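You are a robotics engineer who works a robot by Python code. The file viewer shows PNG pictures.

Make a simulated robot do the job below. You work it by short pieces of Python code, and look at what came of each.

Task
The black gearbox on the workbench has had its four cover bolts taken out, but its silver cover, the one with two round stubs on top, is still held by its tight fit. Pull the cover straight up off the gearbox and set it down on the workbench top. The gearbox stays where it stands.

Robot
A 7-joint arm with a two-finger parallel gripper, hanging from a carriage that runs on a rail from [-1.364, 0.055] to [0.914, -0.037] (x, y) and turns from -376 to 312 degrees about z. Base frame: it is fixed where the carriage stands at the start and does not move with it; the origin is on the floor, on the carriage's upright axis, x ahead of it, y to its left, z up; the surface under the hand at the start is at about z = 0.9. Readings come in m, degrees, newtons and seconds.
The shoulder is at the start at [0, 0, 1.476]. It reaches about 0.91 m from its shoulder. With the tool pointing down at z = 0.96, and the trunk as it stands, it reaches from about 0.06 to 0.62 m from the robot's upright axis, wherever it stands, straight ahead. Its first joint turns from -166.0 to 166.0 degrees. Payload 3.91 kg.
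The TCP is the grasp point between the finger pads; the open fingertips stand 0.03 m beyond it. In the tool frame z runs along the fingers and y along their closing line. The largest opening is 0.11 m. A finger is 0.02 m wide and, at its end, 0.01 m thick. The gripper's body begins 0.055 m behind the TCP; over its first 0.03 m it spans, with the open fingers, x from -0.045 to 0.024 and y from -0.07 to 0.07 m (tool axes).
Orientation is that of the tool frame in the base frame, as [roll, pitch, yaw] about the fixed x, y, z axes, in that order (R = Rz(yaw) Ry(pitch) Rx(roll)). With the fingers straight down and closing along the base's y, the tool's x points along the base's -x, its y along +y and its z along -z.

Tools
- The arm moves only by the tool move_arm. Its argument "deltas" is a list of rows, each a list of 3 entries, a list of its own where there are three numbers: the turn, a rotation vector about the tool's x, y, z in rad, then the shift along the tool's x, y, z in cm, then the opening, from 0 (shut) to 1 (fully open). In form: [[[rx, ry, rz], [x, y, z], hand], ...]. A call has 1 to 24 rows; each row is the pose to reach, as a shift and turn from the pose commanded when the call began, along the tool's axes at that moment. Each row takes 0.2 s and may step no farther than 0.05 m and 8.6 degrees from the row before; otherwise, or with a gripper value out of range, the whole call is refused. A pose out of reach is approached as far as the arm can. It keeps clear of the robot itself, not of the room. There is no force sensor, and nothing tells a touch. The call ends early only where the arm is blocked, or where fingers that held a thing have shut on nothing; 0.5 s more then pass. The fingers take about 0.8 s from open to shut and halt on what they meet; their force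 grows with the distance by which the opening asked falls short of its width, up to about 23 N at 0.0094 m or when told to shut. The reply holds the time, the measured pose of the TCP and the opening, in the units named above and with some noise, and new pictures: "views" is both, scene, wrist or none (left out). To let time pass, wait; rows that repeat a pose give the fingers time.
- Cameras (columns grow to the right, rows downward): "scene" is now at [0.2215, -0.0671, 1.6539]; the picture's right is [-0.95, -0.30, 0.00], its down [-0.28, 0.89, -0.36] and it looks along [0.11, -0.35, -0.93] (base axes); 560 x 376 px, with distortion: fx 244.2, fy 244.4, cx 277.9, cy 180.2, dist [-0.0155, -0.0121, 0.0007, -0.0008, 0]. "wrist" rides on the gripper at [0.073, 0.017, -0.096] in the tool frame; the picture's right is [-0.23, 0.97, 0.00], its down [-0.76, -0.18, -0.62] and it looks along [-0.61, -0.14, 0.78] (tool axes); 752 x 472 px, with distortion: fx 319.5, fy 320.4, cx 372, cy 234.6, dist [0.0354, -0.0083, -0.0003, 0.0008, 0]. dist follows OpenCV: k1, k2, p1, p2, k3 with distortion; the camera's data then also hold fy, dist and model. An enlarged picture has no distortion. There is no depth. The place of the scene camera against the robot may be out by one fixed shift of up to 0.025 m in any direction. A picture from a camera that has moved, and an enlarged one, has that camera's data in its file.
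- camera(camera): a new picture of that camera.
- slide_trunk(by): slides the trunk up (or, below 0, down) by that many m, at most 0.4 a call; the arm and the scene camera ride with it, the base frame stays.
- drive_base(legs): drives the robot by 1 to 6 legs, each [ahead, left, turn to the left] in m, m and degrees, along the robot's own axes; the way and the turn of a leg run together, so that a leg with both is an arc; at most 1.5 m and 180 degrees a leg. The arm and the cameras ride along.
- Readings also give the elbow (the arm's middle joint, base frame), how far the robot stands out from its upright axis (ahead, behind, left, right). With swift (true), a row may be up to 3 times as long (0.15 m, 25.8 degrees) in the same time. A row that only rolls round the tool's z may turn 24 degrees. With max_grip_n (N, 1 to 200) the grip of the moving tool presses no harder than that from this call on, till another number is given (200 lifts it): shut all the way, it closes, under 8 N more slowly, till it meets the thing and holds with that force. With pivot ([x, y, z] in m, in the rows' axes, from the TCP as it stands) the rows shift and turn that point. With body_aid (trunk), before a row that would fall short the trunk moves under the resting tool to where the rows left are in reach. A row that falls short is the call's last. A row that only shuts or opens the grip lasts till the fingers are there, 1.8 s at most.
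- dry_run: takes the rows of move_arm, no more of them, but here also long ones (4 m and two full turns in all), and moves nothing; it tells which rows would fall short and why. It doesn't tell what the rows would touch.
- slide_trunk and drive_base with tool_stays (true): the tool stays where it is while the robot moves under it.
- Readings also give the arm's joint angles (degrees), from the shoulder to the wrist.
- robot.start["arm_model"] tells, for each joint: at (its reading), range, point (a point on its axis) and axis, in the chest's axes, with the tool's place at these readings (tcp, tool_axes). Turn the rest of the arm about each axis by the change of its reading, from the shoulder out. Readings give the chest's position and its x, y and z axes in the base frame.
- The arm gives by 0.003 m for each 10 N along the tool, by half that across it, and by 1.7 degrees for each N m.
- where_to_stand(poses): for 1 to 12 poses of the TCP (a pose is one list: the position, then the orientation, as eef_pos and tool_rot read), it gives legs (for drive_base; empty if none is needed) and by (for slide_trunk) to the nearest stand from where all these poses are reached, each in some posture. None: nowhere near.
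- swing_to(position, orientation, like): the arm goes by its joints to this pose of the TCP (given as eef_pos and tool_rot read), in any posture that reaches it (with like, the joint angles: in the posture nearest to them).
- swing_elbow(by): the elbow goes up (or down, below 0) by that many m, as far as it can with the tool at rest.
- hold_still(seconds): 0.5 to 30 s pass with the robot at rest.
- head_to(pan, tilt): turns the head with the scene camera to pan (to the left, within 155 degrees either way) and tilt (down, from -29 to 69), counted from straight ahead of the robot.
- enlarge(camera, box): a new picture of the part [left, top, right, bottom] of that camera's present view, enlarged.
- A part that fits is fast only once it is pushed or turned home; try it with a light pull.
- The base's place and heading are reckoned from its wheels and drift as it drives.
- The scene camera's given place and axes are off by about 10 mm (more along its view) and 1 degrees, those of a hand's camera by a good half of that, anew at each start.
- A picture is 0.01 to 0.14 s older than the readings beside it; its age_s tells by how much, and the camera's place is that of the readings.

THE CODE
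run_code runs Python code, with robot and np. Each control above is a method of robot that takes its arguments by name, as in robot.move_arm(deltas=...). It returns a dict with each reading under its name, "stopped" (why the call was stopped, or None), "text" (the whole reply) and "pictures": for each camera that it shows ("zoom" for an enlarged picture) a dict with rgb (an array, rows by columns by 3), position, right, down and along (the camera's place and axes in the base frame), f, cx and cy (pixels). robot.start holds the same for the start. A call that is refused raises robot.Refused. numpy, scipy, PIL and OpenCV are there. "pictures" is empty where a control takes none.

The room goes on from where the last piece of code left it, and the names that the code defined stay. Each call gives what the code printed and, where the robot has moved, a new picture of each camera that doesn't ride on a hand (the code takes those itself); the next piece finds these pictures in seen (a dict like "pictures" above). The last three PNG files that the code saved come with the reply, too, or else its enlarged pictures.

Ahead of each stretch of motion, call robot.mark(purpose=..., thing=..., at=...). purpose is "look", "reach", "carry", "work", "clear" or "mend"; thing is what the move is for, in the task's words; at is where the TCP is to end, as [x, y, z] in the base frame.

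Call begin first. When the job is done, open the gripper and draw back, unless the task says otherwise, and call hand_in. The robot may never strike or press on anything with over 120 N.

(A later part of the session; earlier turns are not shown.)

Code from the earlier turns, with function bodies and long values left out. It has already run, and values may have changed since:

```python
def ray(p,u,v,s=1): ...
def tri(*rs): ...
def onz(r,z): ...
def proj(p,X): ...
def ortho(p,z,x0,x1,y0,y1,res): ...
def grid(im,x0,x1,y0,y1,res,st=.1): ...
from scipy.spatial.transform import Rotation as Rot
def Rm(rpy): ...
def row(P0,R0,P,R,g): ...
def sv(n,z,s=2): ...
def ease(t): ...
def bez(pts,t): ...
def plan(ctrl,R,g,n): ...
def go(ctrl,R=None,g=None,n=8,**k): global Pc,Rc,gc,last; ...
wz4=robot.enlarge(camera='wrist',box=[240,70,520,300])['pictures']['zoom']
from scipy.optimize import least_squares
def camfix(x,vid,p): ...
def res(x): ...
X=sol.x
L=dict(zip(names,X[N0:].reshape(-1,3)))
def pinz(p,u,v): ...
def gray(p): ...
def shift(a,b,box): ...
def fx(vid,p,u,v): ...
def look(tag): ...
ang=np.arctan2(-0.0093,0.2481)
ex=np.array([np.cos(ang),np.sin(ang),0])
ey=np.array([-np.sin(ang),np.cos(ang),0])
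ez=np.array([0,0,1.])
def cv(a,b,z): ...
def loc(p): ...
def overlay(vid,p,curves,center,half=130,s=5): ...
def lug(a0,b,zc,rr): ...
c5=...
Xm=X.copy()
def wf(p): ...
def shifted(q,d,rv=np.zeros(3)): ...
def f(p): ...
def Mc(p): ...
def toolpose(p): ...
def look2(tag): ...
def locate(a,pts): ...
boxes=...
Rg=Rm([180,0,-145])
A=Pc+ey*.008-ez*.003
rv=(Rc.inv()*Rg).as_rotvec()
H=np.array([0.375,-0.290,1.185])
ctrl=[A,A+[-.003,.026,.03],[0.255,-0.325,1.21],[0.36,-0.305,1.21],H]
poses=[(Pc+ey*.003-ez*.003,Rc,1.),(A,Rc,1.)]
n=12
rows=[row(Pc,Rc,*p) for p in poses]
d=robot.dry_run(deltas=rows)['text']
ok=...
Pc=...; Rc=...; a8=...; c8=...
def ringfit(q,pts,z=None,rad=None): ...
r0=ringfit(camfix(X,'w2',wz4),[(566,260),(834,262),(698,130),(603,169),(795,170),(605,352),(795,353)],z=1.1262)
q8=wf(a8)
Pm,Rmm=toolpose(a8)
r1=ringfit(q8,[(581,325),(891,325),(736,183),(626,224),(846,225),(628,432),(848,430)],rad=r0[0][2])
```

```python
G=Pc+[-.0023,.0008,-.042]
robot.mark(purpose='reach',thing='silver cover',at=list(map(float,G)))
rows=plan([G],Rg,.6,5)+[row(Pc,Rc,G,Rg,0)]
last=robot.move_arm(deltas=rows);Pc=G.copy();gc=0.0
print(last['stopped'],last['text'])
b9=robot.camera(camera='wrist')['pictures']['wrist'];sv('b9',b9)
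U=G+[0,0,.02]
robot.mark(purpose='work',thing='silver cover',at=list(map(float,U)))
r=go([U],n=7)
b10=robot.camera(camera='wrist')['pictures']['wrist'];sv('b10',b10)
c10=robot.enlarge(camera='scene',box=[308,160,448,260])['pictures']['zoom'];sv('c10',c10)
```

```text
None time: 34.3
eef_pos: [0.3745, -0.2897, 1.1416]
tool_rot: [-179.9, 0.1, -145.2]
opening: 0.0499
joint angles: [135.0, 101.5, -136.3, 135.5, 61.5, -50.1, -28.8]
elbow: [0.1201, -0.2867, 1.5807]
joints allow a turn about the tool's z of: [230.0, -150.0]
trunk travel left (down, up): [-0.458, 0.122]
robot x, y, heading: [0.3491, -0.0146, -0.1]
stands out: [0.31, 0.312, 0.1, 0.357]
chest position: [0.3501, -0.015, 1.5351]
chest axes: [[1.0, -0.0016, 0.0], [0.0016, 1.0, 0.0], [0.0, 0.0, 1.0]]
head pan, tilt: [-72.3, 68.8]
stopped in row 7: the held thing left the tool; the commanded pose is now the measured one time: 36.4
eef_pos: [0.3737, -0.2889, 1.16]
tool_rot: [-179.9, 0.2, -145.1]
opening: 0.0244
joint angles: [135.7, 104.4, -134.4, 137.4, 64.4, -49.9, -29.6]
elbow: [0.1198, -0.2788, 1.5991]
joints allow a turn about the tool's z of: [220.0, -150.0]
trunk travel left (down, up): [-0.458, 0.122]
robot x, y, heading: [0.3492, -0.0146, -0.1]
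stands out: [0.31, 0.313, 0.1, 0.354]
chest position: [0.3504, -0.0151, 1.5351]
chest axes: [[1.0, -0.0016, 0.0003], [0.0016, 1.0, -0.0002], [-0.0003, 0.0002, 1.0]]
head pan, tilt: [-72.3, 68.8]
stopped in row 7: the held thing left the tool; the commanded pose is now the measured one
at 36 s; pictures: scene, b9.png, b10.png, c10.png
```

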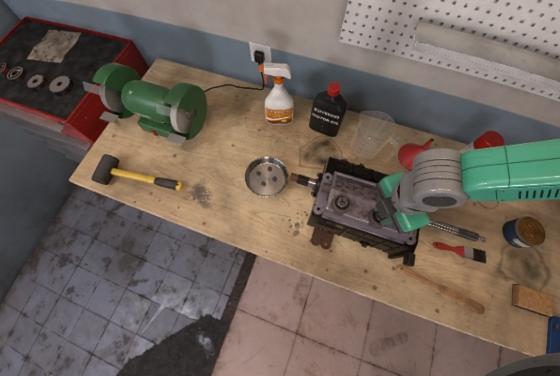

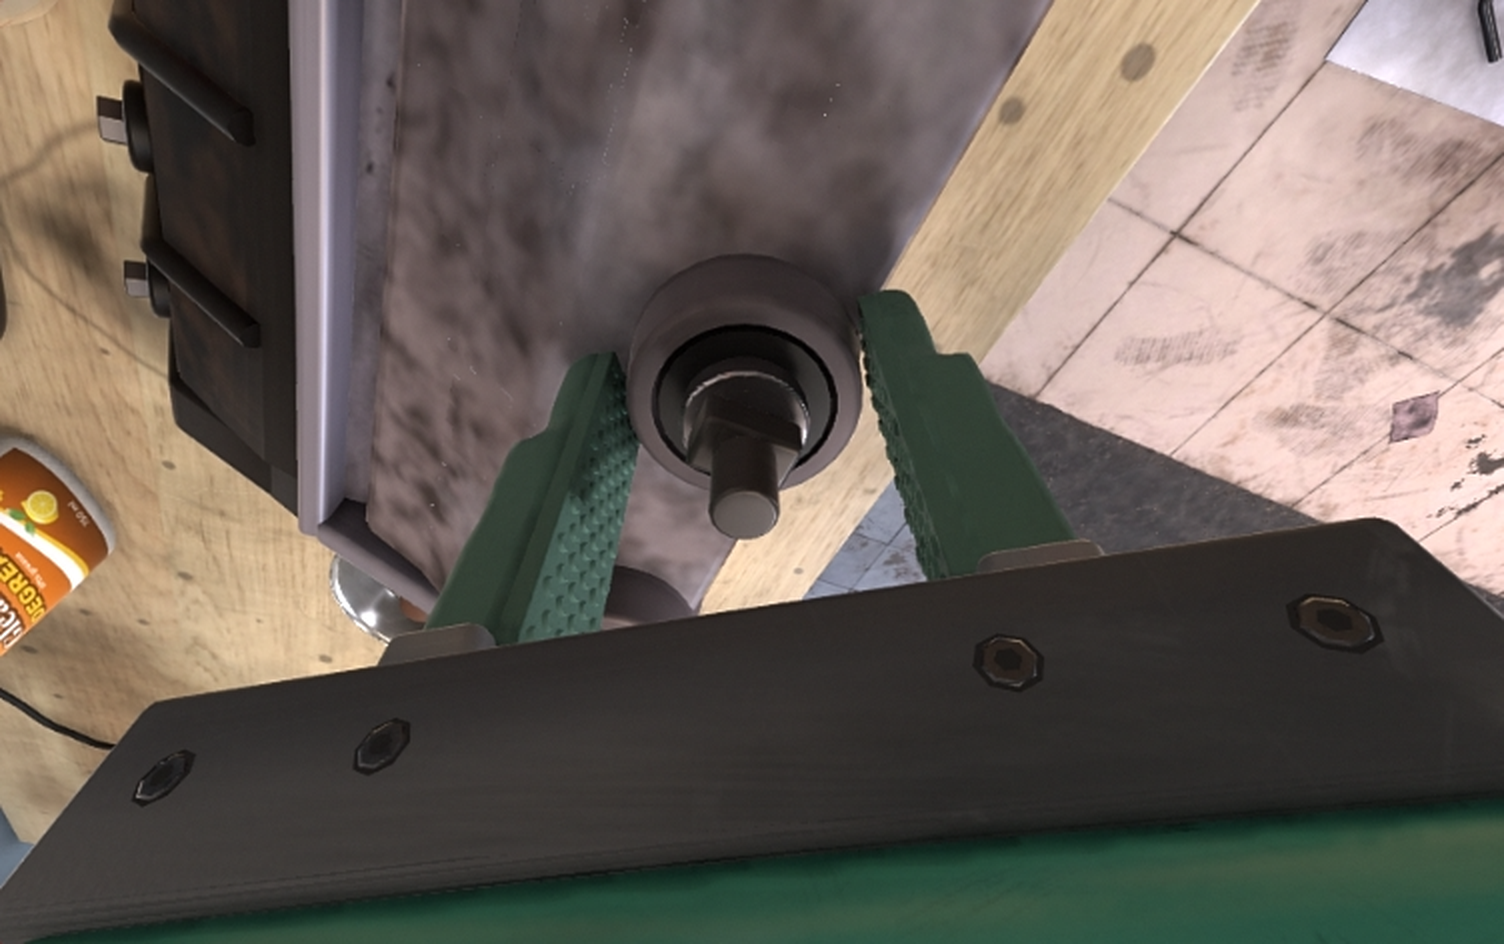

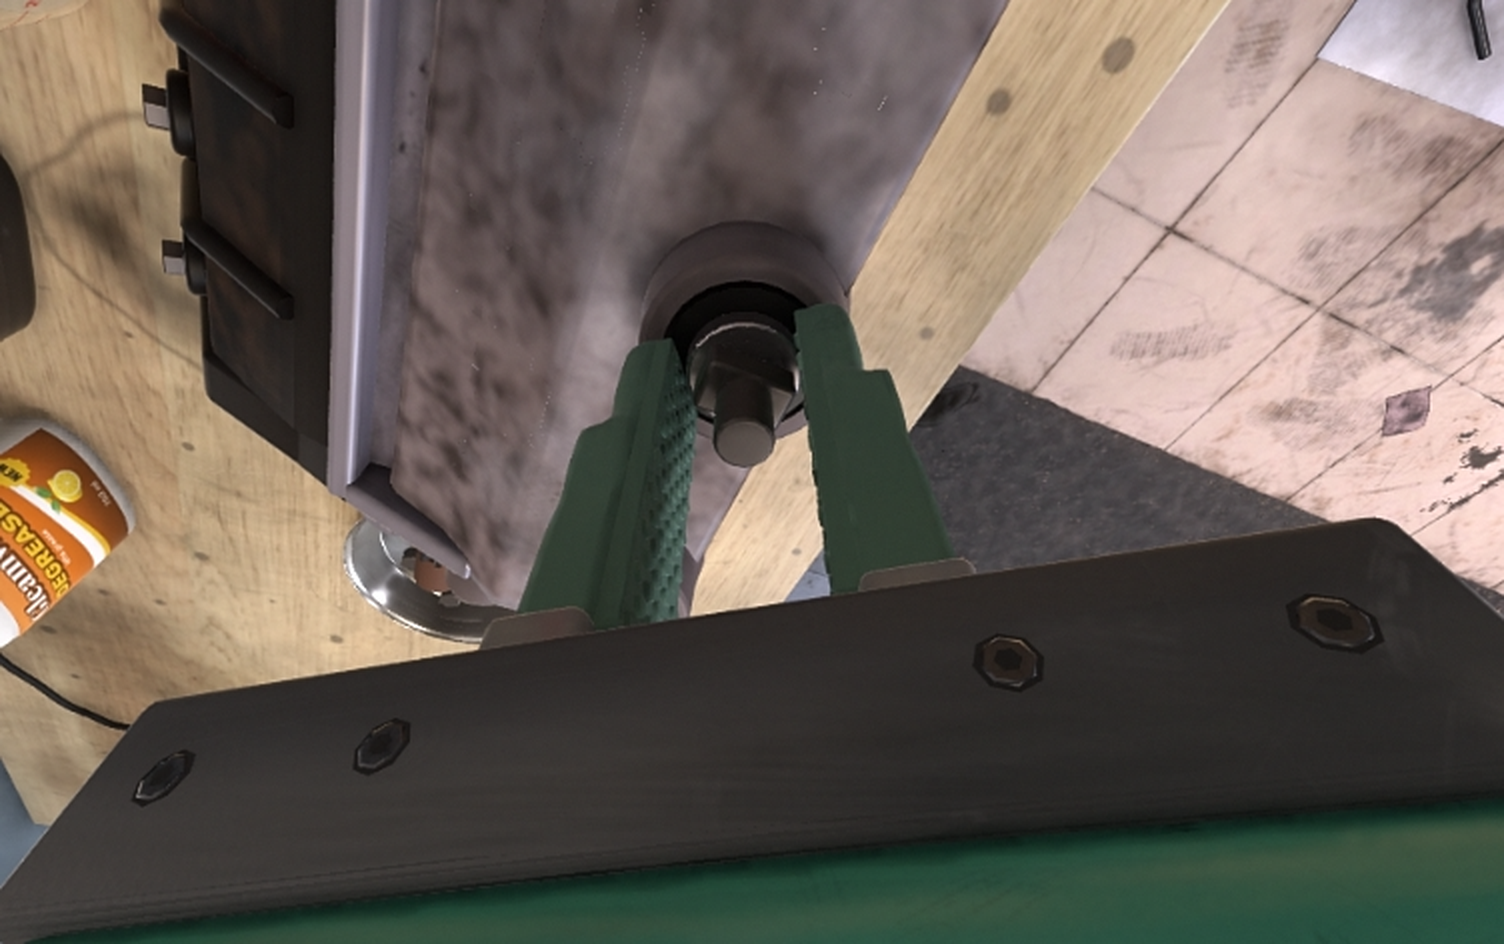

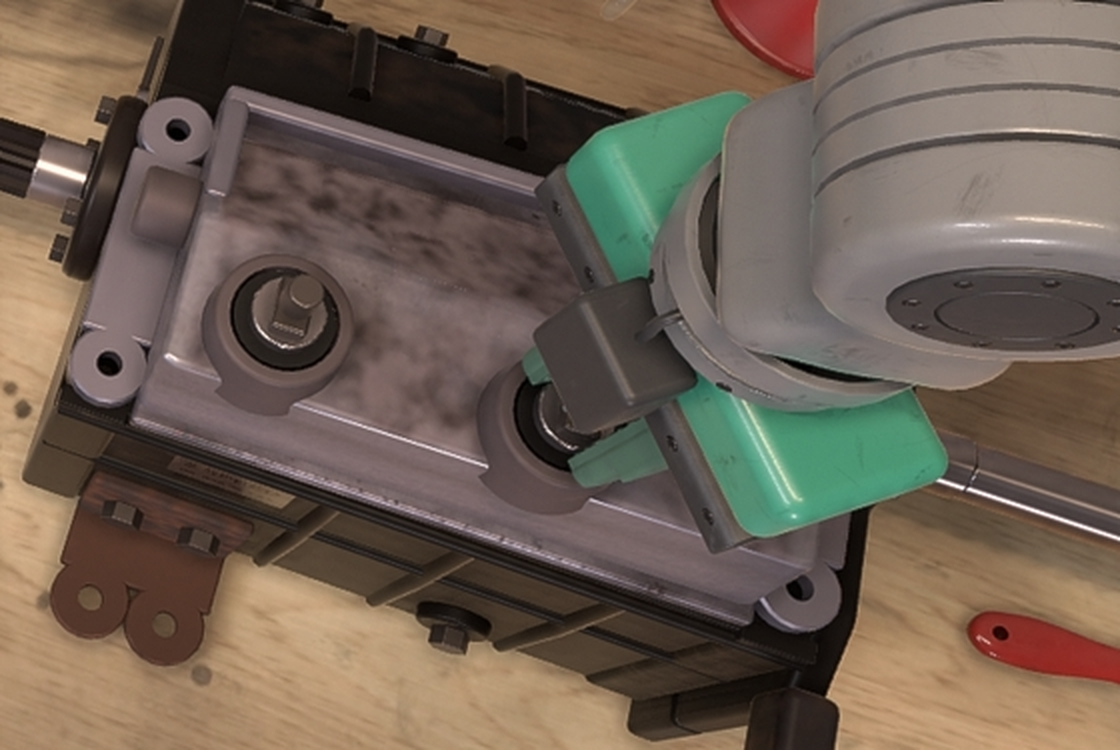

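```python
Pc=np.array(last['eef_pos']);Rc=Rm(last['tool_rot'])
K=Pc+[0,0,-.0035]
robot.mark(purpose='mend',thing='silver cover',at=list(map(float,K)))
last=robot.move_arm(deltas=[row(Pc,Rc,Pc,Rc,.27),row(Pc,Rc,K,Rc,.27),row(Pc,Rc,K,Rc,.27),row(Pc,Rc,K,Rc,0)]);Pc=K;gc=0.
print(last['stopped'],last['text'])
a11=robot.enlarge(camera='wrist',box=[300,110,450,250])['pictures']['zoom'];sv('a11',a11)
b11=robot.camera(camera='wrist')['pictures']['wrist']
c11=robot.enlarge(camera='scene',box=[308,160,448,260])['pictures']['zoom']
U=Pc+[0,0,.008]
robot.mark(purpose='work',thing='silver cover',at=list(map(float,U)))
r=go([U],n=7);print(Pc)
a12=robot.enlarge(camera='wrist',box=[300,110,450,250])['pictures']['zoom'];sv('a12',a12)
c12=robot.enlarge(camera='scene',box=[308,160,448,260])['pictures']['zoom'];sv('c12',c12)
for c_ in (c10,c11,c12): print(np.array([shift(c8,c_,b) for b in boxes]).round(2).tolist())
```

```text
None time: 37.9
eef_pos: [0.3741, -0.2899, 1.1576]
tool_rot: [-179.9, 0.2, -145.1]
opening: 0.0244
joint angles: [135.6, 103.9, -134.7, 137.1, 63.9, -49.9, -29.4]
elbow: [0.1145, -0.2788, 1.5973]
joints allow a turn about the tool's z of: [220.0, -150.0]
trunk travel left (down, up): [-0.458, 0.122]
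robot x, y, heading: [0.3492, -0.0146, -0.1]
stands out: [0.31, 0.313, 0.1, 0.355]
chest position: [0.3503, -0.0151, 1.5351]
chest axes: [[1.0, -0.0016, 0.0002], [0.0016, 1.0, -0.0003], [-0.0001, 0.0003, 1.0]]
head pan, tilt: [-72.3, 68.8]
None time: 39.5
eef_pos: [0.373, -0.2895, 1.1605]
tool_rot: [-179.7, 0.3, -145.4]
opening: 0.0245
joint angles: [135.9, 104.4, -134.4, 137.5, 64.3, -49.8, -29.5]
elbow: [0.1144, -0.278, 1.5996]
joints allow a turn about the tool's z of: [220.0, -150.0]
trunk travel left (down, up): [-0.458, 0.122]
robot x, y, heading: [0.3492, -0.0146, -0.1]
stands out: [0.31, 0.314, 0.1, 0.354]
chest position: [0.3504, -0.015, 1.5351]
chest axes: [[1.0, -0.0016, 0.0004], [0.0016, 1.0, -0.0001], [-0.0004, 0.0001, 1.0]]
head pan, tilt: [-72.3, 68.8]
[ 0.3737 -0.2889  1.1645]
[[0.3799999952316284, 0.41999998688697815], [0.4099999964237213, 0.49000000953674316], [0.4000000059604645, 0.4000000059604645], [0.5299999713897705, 0.44999998807907104], [0.46000000834465027, 0.3400000035762787], [0.49000000953674316, 0.23000000417232513], [0.33000001311302185, 0.47999998927116394]]
[[0.11999999731779099, 0.5400000214576721], [0.1599999964237213, 0.5099999904632568], [0.12999999523162842, 0.4399999976158142], [0.25999999046325684, 0.5299999713897705], [0.20000000298023224, 0.36000001430511475], [0.25999999046325684, 0.25], [0.17000000178813934, 0.5299999713897705]]
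[[0.550000011920929, 0.30000001192092896], [0.6499999761581421, 0.3499999940395355], [0.5699999928474426, 0.3100000023841858], [0.7699999809265137, 0.33000001311302185], [0.6700000166893005, 0.20000000298023224], [0.6200000047683716, 0.15000000596046448], [0.5899999737739563, 0.3199999928474426]]
at 39 s; pictures: scene, a11.png, a12.png, c12.png
```

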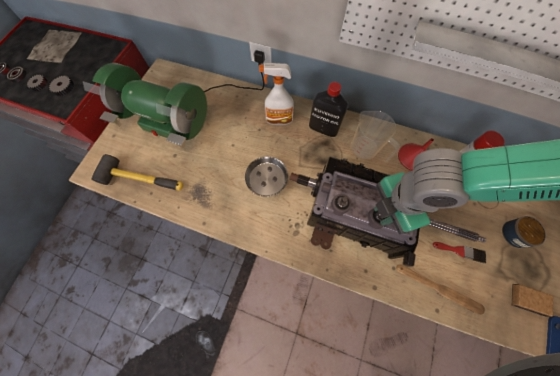

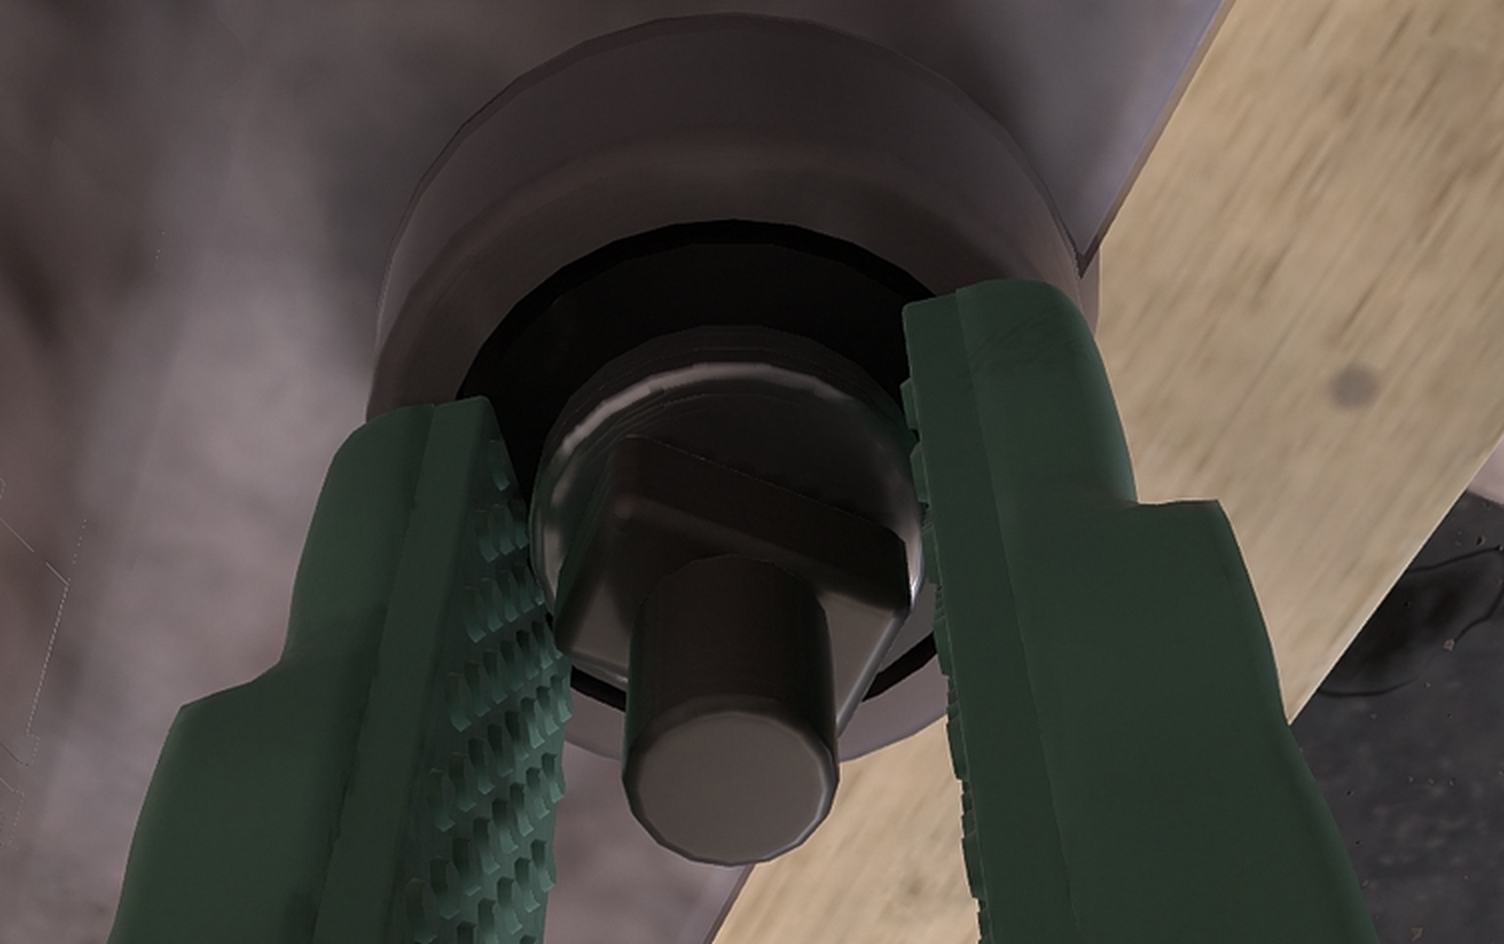

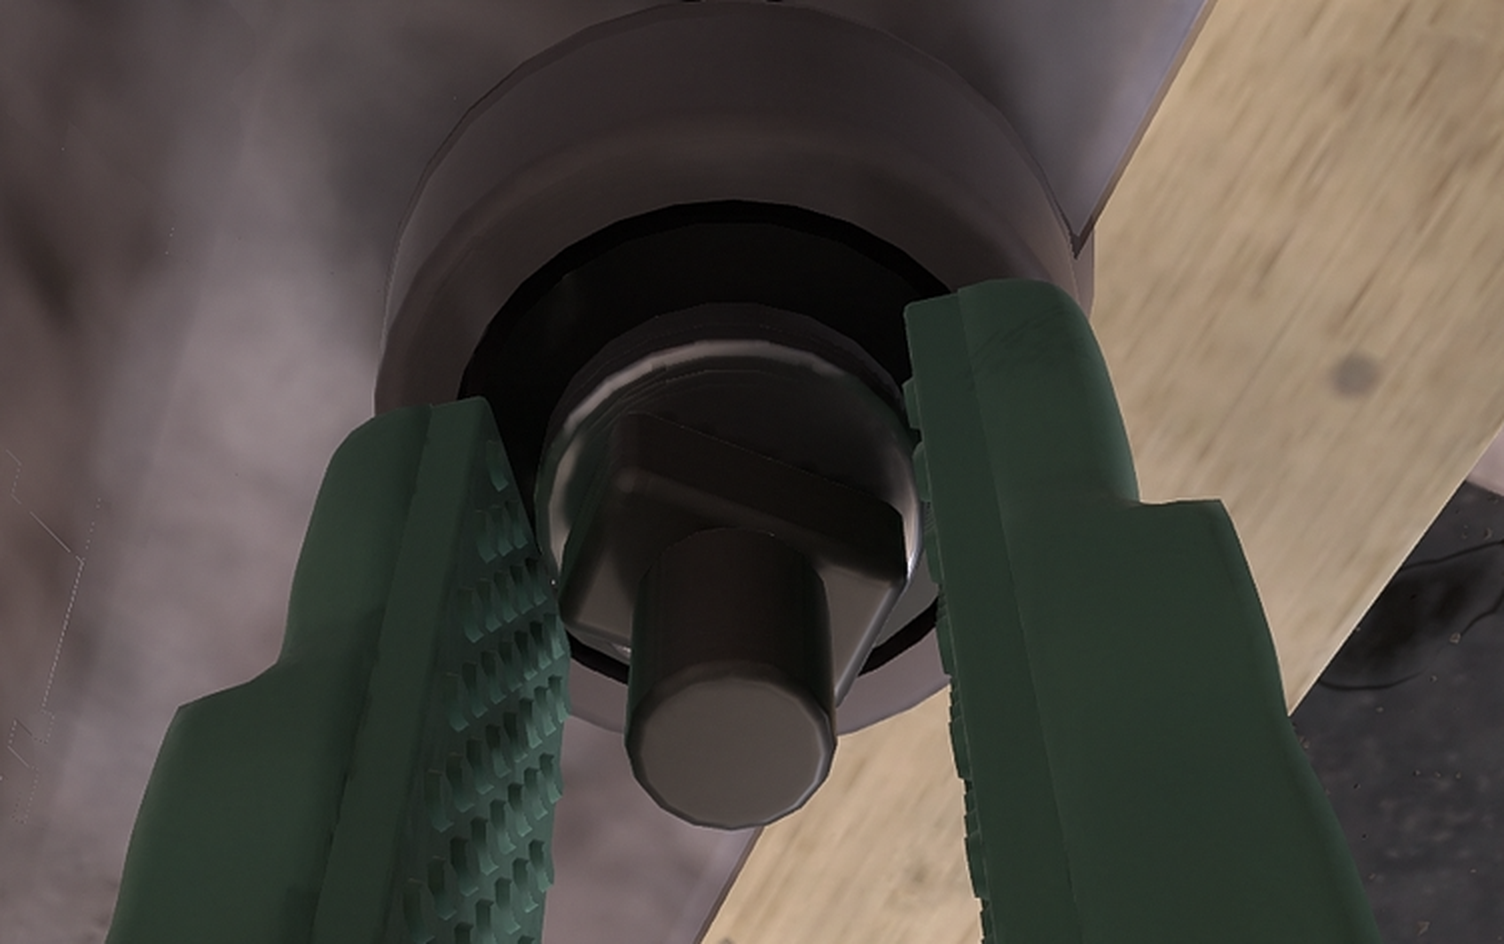

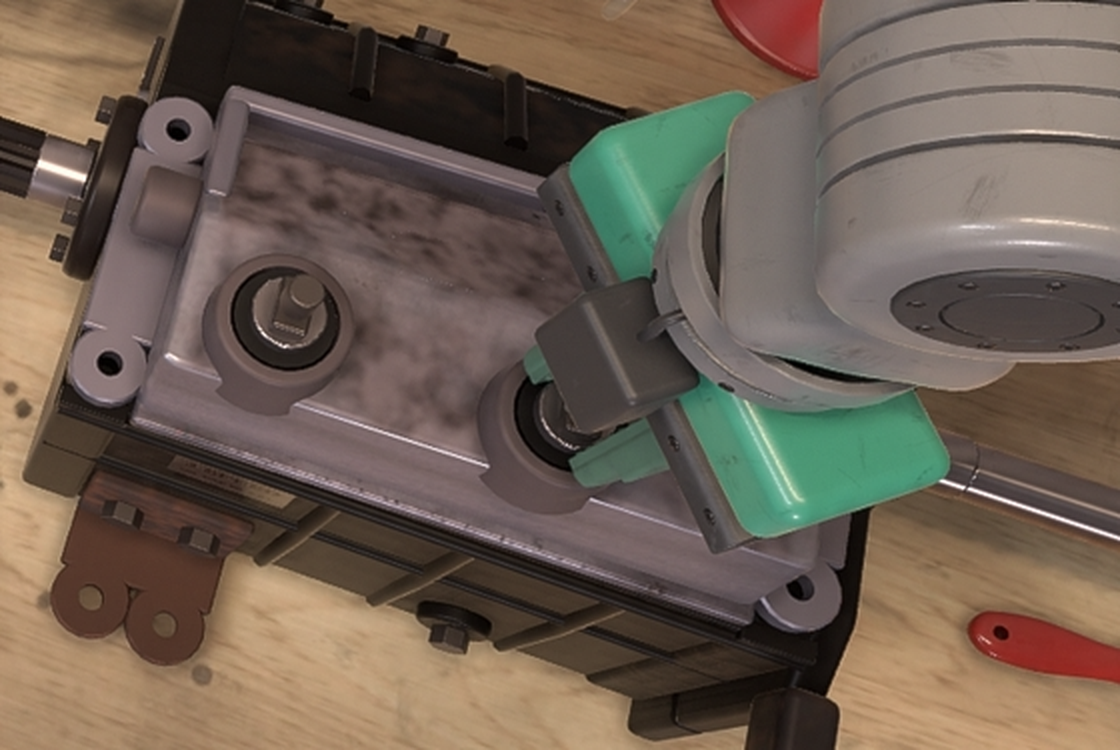

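```python
def shifts(c_,ref=None):
    ref=c8 if ref is None else ref
    print([tuple(round(float(v),2) for v in shift(ref,c_,b)) for b in boxes])
U=Pc+Rc.apply([0,-.004,0])
robot.mark(purpose='work',thing='silver cover',at=list(map(float,U)))
r=go([U],n=4);print(Pc)
a13=robot.enlarge(camera='wrist',box=[300,110,450,250])['pictures']['zoom'];sv('a13',a13)
c13=robot.enlarge(camera='scene',box=[308,160,448,260])['pictures']['zoom'];sv('c13',c13)
shifts(c12);shifts(c13)
```

```text
None time: 40.3
eef_pos: [0.3732, -0.2897, 1.161]
tool_rot: [179.7, 0.2, -145.5]
opening: 0.0244
joint angles: [135.3, 104.5, -134.1, 137.1, 65.5, -50.0, -29.8]
elbow: [0.1172, -0.281, 1.6013]
joints allow a turn about the tool's z of: [230.0, -150.0]
trunk travel left (down, up): [-0.458, 0.122]
robot x, y, heading: [0.349, -0.0145, -0.1]
stands out: [0.31, 0.312, 0.101, 0.355]
chest position: [0.3497, -0.0144, 1.5352]
chest axes: [[1.0, -0.0017, -0.0005], [0.0017, 1.0, 0.0008], [0.0005, -0.0008, 1.0]]
head pan, tilt: [-72.3, 68.8]
[ 0.376  -0.2922  1.1645]
[(0.55, 0.3), (0.65, 0.35), (0.57, 0.31), (0.77, 0.33), (0.67, 0.2), (0.62, 0.15), (0.59, 0.32)]
[(-0.61, -1.65), (-0.63, -1.46), (-0.52, -1.52), (-0.75, -1.64), (-0.56, -1.49), (-0.58, -1.57), (-0.47, -1.16)]
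at 40 s; pictures: scene, a13.png, c13.png
```

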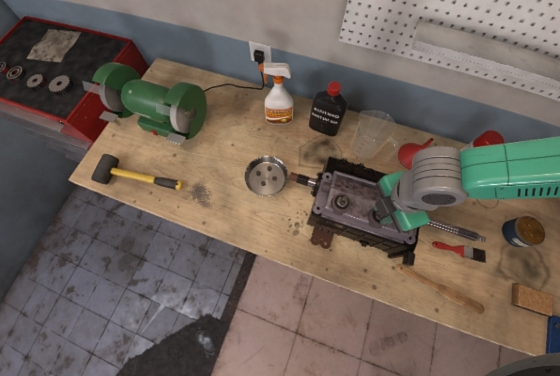

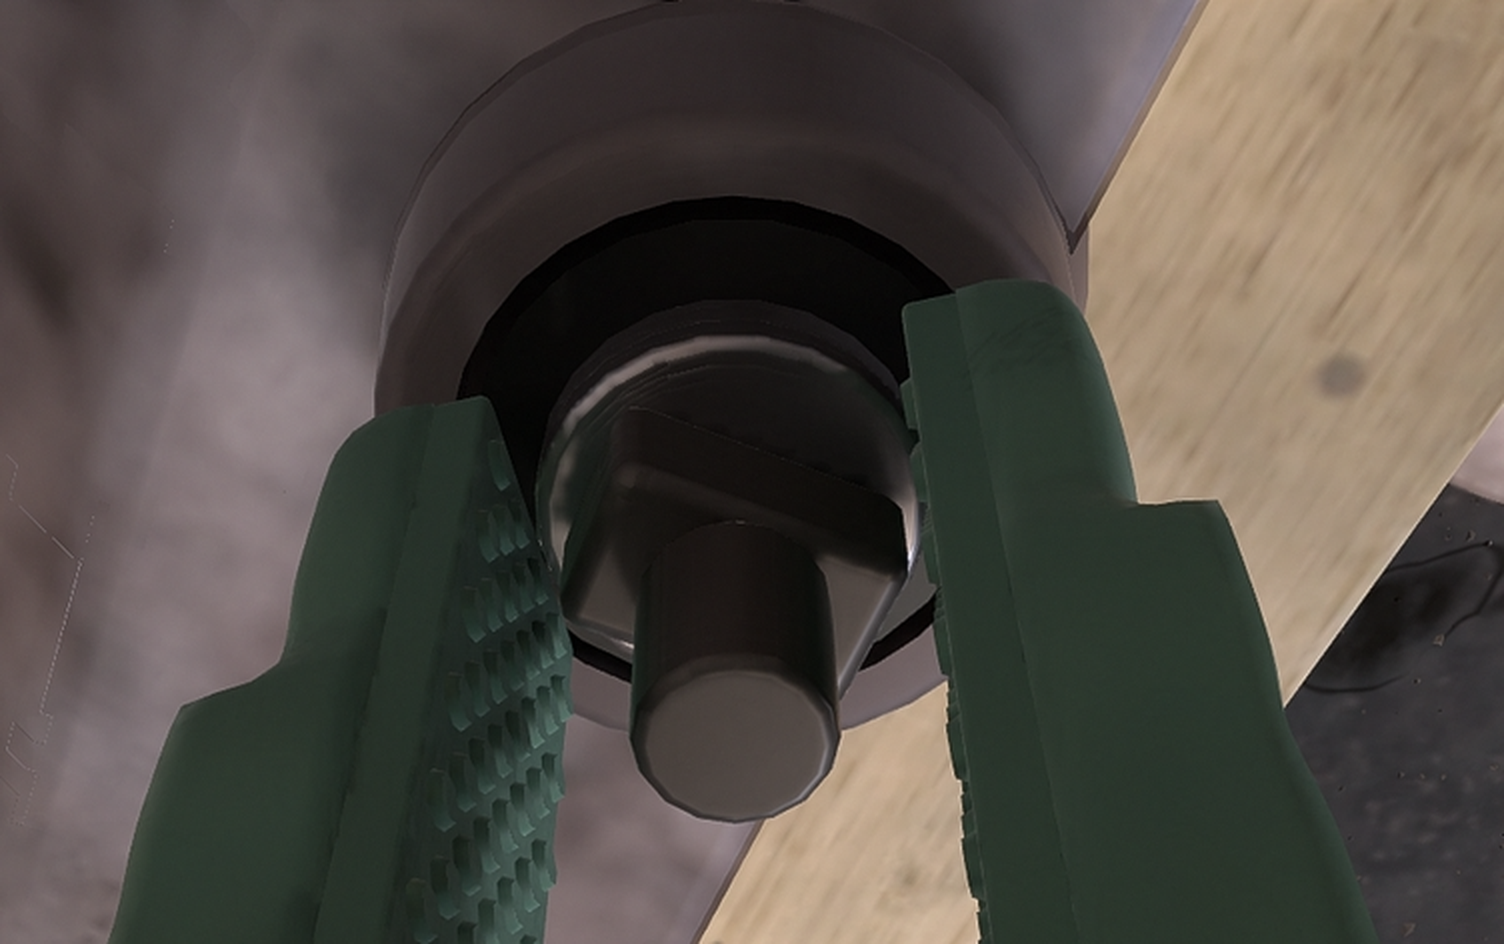

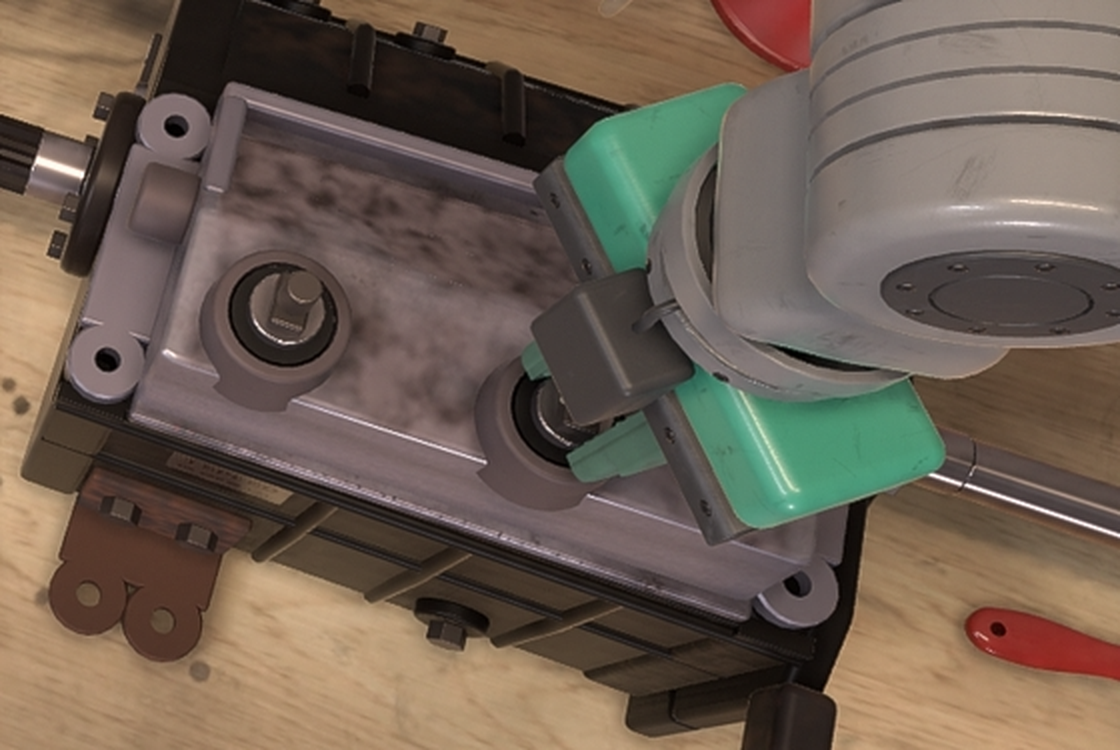

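```python
th=np.radians(28)
a2_=ang+.018;ex2=np.array([np.cos(a2_),np.sin(a2_),0]);ey2=np.cross(ez,ex2)
zt=-np.sin(th)*ey2-np.cos(th)*ez;xt=-ex2;yt=np.cross(zt,xt);Rl=Rot.from_matrix(np.stack([xt,yt,zt],1))
lugc=cv(-.1245,-.0153,1.082)
Tpre=lugc-zt*.03-zt*.028-ex*.004
A=Pc+Rc.apply([0,.004,0])
ctrl=[A,A+[-.02,-.014,.02],[0.25,-0.325,1.185],Tpre]
rv=(Rc.inv()*Rl).as_rotvec();n=11
poses=[(A,Rc,0.),(A,Rc,.365)]
for i in range(1,n+1):
    e=ease(i/n);poses.append((bez(ctrl,e),Rc*Rot.from_rotvec(rv*e),.365))
for P_,R_,g_ in poses: print(loc(P_+R_.apply([-.01,g_*.055+.01,.03])),loc(P_+R_.apply([0,0,.03])))
rows=[row(Pc,Rc,*p) for p in poses]
d=robot.dry_run(deltas=rows)['text'];print(d)
ok=all((lambda t:t[0]<-.113 or t[2]>1.118)(loc(P_+R_.apply([-.01,g_*.055+k,.03]))) for P_,R_,g_ in poses for k in(0,.01));print(ok)
if d.startswith('every') and ok:
    robot.mark(purpose='mend',thing='silver cover',at=list(map(float,Tpre)))
    last=robot.move_arm(deltas=rows);Pc=Tpre.copy();Rc=Rl;gc=.365;print(last['stopped'],last['text'])
    a14=robot.enlarge(camera='wrist',box=[230,70,550,270])['pictures']['zoom'];sv('a14',a14)
    c14=robot.enlarge(camera='scene',box=[308,160,448,260])['pictures']['zoom'];sv('c14',c14);shifts(c14)
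```

```text
[-0.0192  0.0472  1.1345] [-0.0212  0.0332  1.1345]
[-0.0313  0.0633  1.1345] [-0.0212  0.0332  1.1345]
[-0.0323  0.062   1.1355] [-0.0226  0.0318  1.1359]
[-0.0362  0.0584  1.1379] [-0.0277  0.0279  1.1393]
[-0.0449  0.0526  1.1406] [-0.0382  0.0218  1.1434]
[-0.0592  0.0451  1.142 ] [-0.0548  0.0141  1.1467]
[-0.0774  0.0371  1.1409] [-0.0757  0.0061  1.1475]
[-0.096   0.0299  1.1362] [-0.097  -0.0006  1.1449]
[-0.1109  0.0248  1.128 ] [-0.1146 -0.0049  1.1384]
[-0.1195  0.0225  1.117 ] [-0.1255 -0.0062  1.1289]
[-0.1218  0.0226  1.1054] [-0.1296 -0.0051  1.1185]
[-0.1204  0.0239  1.0962] [-0.1295 -0.0031  1.1101]
[-0.1192  0.0246  1.0926] [-0.1287 -0.0022  1.1067]
every row is in reach
True
None time: 43.6
eef_pos: [0.2657, -0.3066, 1.1329]
tool_rot: [-151.9, -0.3, 179.0]
opening: 0.0404
joint angles: [163.7, 94.9, -144.5, 140.6, 10.6, -54.9, 10.6]
elbow: [0.0121, -0.1343, 1.5317]
joints allow a turn about the tool's z of: [160.0, -180.0]
trunk travel left (down, up): [-0.458, 0.122]
robot x, y, heading: [0.3491, -0.0145, -0.1]
stands out: [0.31, 0.416, 0.094, 0.334]
chest position: [0.3501, -0.015, 1.5354]
chest axes: [[1.0, -0.0016, 0.0], [0.0016, 1.0, 0.0], [0.0, 0.0, 1.0]]
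head pan, tilt: [-72.3, 68.8]
[(-0.28, 0.15), (-0.12, 0.08), (-0.13, 0.12), (-0.44, 0.15), (-0.25, -0.11), (-0.15, 0.01), (-0.21, 0.07)]
at 44 s; pictures: scene, a14.png, c14.png
```

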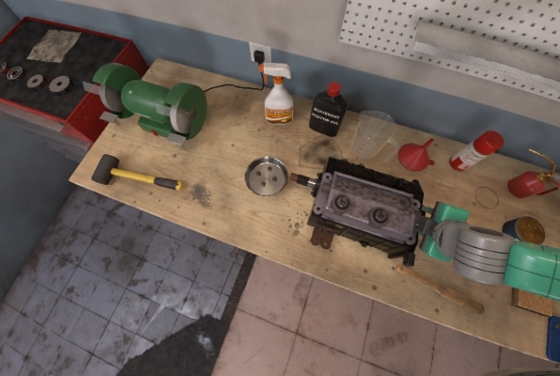

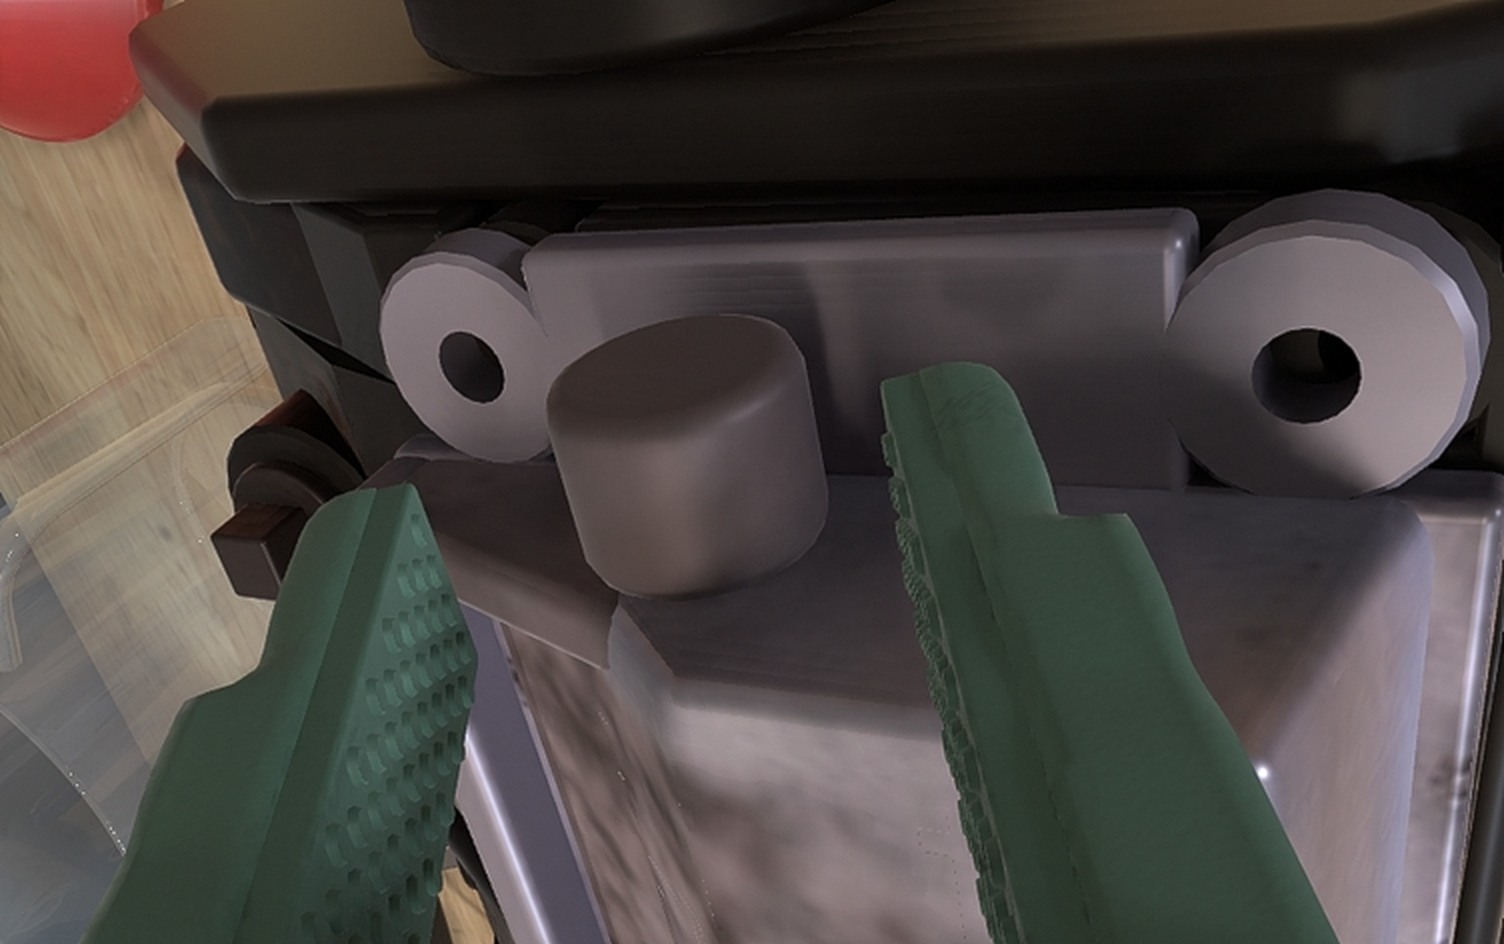

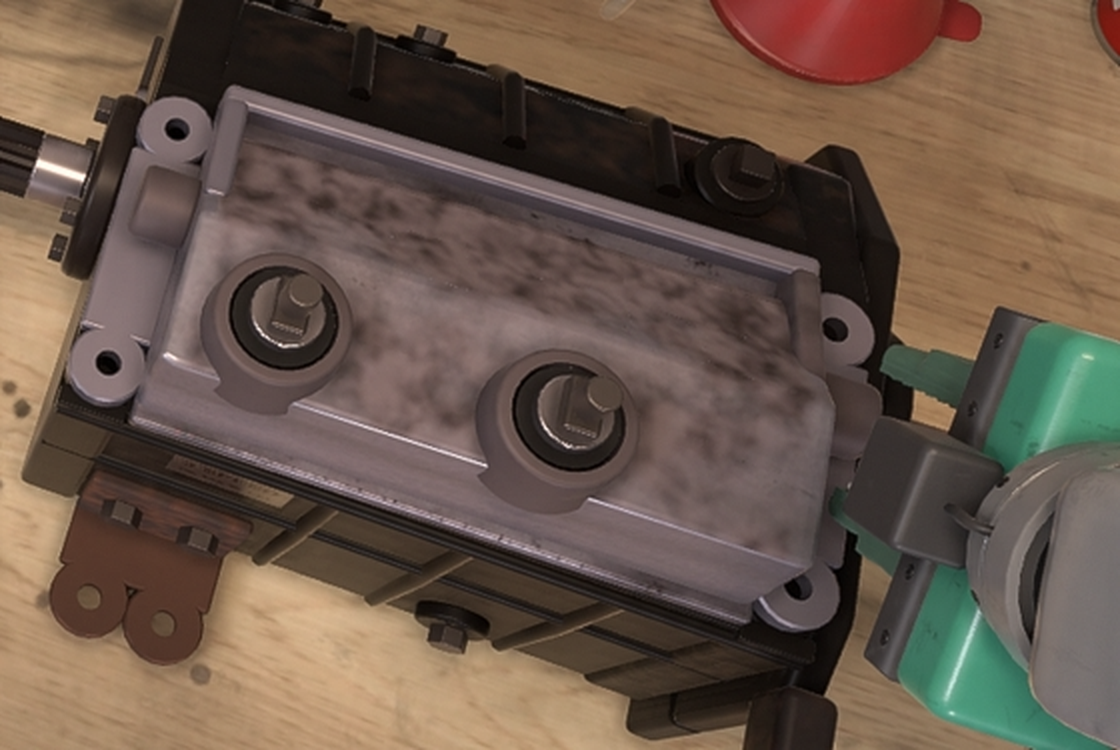

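```python
Rz2=Rot.from_rotvec([0,0,.018]);piv=cv(.113,.040,0)
def mv(p): return piv+Rz2.apply(p-piv)
q14,Pm,Rmm=locate(a14,[(mv(L['ear_far_R']),472,368),(mv(L['ear_near_R']),1306,375)])
lugc=mv(cv(-.1245,-.0108,1.082))
rel=Rmm.inv().apply(lugc-Pm);print('lug in tool',rel)
dT=rel-np.array([0,0,.0285]);print(dT)
T1=Pc+Rc.apply(dT)
if abs(dT[1])<.006 and abs(dT[2]-.029)<.005:
    robot.mark(purpose='reach',thing='silver cover',at=list(map(float,T1)))
    rows=plan([T1-zt*.012,T1-zt*.001],Rl,.31,6)+[row(Pc,Rc,T1,Rl,.28),row(Pc,Rc,T1,Rl,0)]
    last=robot.move_arm(deltas=rows);Pc=T1.copy();gc=0.;print(last['stopped'],last['text'])
    def look3(tag):
        a=robot.enlarge(camera='wrist',box=[230,70,550,270])['pictures']['zoom'];sv('a'+tag,a)
        c=robot.enlarge(camera='scene',box=[308,160,448,260])['pictures']['zoom'];sv('c'+tag,c)
        print('tool',toolpose(a)[0],'cmd',Pc)
        return a,c
    a15,c15=look3('15');shifts(c15,c14)
```

```text
shift [-0.0007  0.0003  0.0021] [ 0.0131 -1.1979 -0.0098  0.8945] tcp [ 0.2657 -0.3059  1.1349] [-151.9584   -0.0294  179.1616]
tip [-0.1294  0.0473  1.0822]
tip [-0.1296  0.0564  1.0774]
lug in tool [-0.0044  0.0007  0.0596]
[-0.0044  0.0007  0.0311]
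None time: 45.7
eef_pos: [0.2699, -0.3216, 1.1064]
tool_rot: [-152.0, 0.0, 178.5]
opening: 0.0274
joint angles: [161.6, 90.9, -145.1, 135.6, 10.2, -54.6, 10.7]
elbow: [0.0184, -0.147, 1.5103]
joints allow a turn about the tool's z of: [160.0, -180.0]
trunk travel left (down, up): [-0.458, 0.122]
robot x, y, heading: [0.3492, -0.0146, -0.1]
stands out: [0.31, 0.41, 0.094, 0.342]
chest position: [0.3502, -0.0151, 1.5354]
chest axes: [[1.0, -0.0016, 0.0001], [0.0016, 1.0, -0.0002], [-0.0001, 0.0002, 1.0]]
head pan, tilt: [-72.3, 68.8]
tool [ 0.2698 -0.3184  1.1072] cmd [ 0.2694 -0.3202  1.1055]
[(0.19, 0.51), (0.17, 0.48), (0.21, 0.43), (-1.19, 0.62), (0.22, 0.32), (0.29, 0.22), (0.22, 0.54)]
at 46 s; pictures: scene, a15.png, c15.png
```

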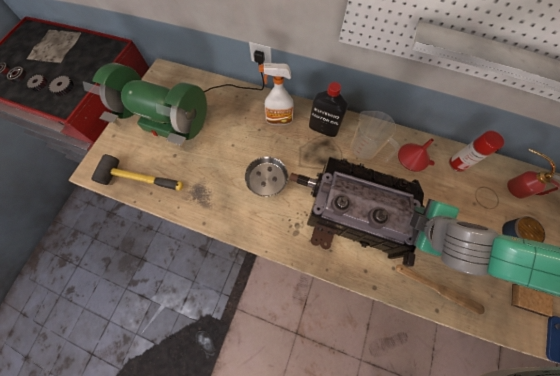

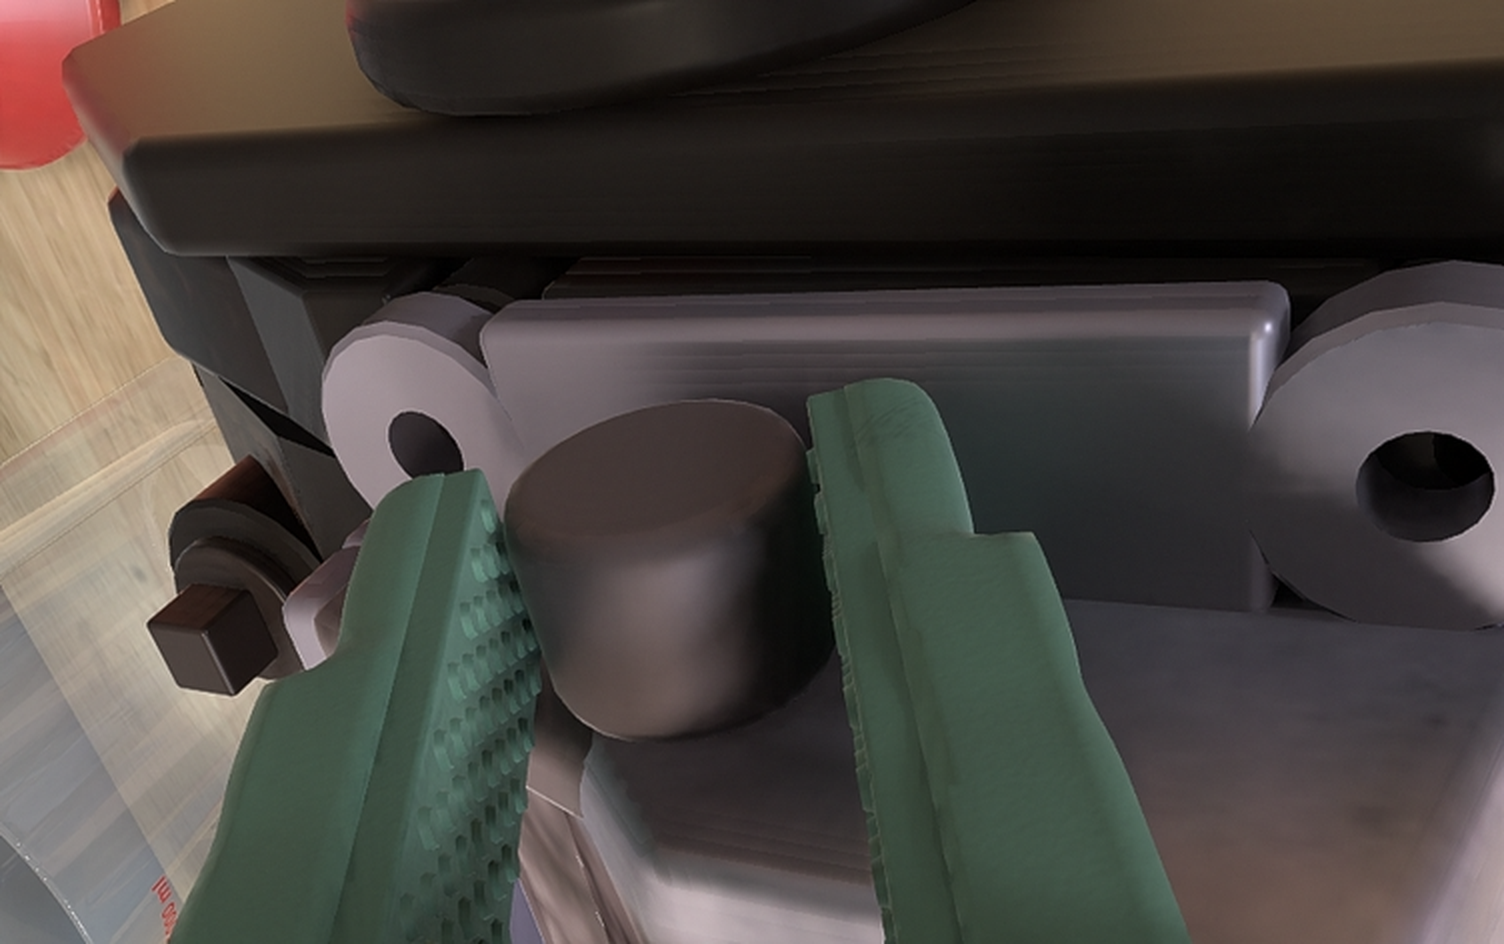

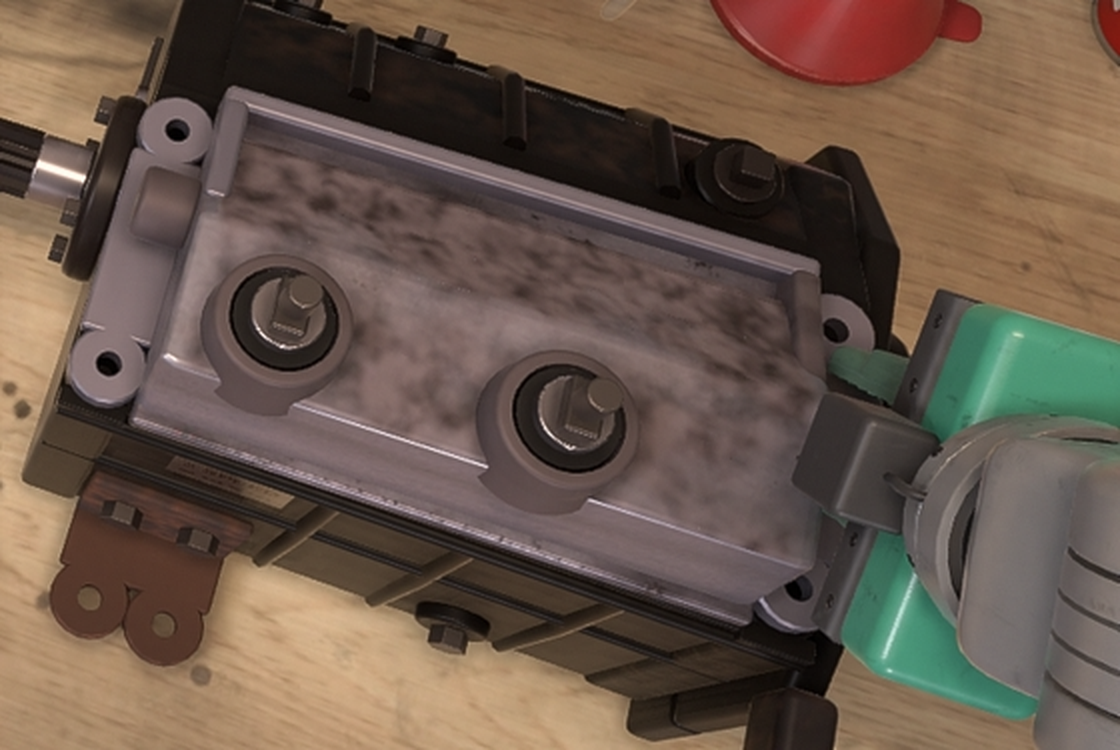

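```python
boxes=([220,250,350,400],[60,320,150,410],[140,95,220,165],[490,350,640,500],[50,560,210,670],[415,595,490,660],[400,15,460,60],[690,135,790,215])
U=Pc-yt*.005-zt*.0015
robot.mark(purpose='work',thing='silver cover',at=list(map(float,U)))
r=go([U],n=4)
a16,c16=look3('16');shifts(c16,c14)
```

```text
None time: 46.7
eef_pos: [0.2699, -0.3217, 1.1065]
tool_rot: [-152.3, -0.1, 178.6]
opening: 0.0274
joint angles: [161.3, 91.0, -144.9, 135.5, 10.7, -54.5, 10.7]
elbow: [0.0166, -0.1491, 1.5124]
joints allow a turn about the tool's z of: [160.0, -180.0]
trunk travel left (down, up): [-0.458, 0.122]
robot x, y, heading: [0.3491, -0.0145, -0.1]
stands out: [0.31, 0.41, 0.094, 0.342]
chest position: [0.3496, -0.0135, 1.5361]
chest axes: [[1.0, -0.0016, 0.0002], [0.0016, 1.0, 0.0011], [-0.0002, -0.0011, 1.0]]
head pan, tilt: [-72.3, 68.8]
tool [ 0.2699 -0.3196  1.1081] cmd [ 0.2694 -0.3239  1.1091]
[(0.62, -1.89), (0.61, -1.77), (0.56, -1.72), (0.65, -1.93), (0.7, -1.6), (0.62, -1.71), (0.58, -1.35), (1.22, -1.28)]
at 47 s; pictures: scene, a16.png, c16.png
```

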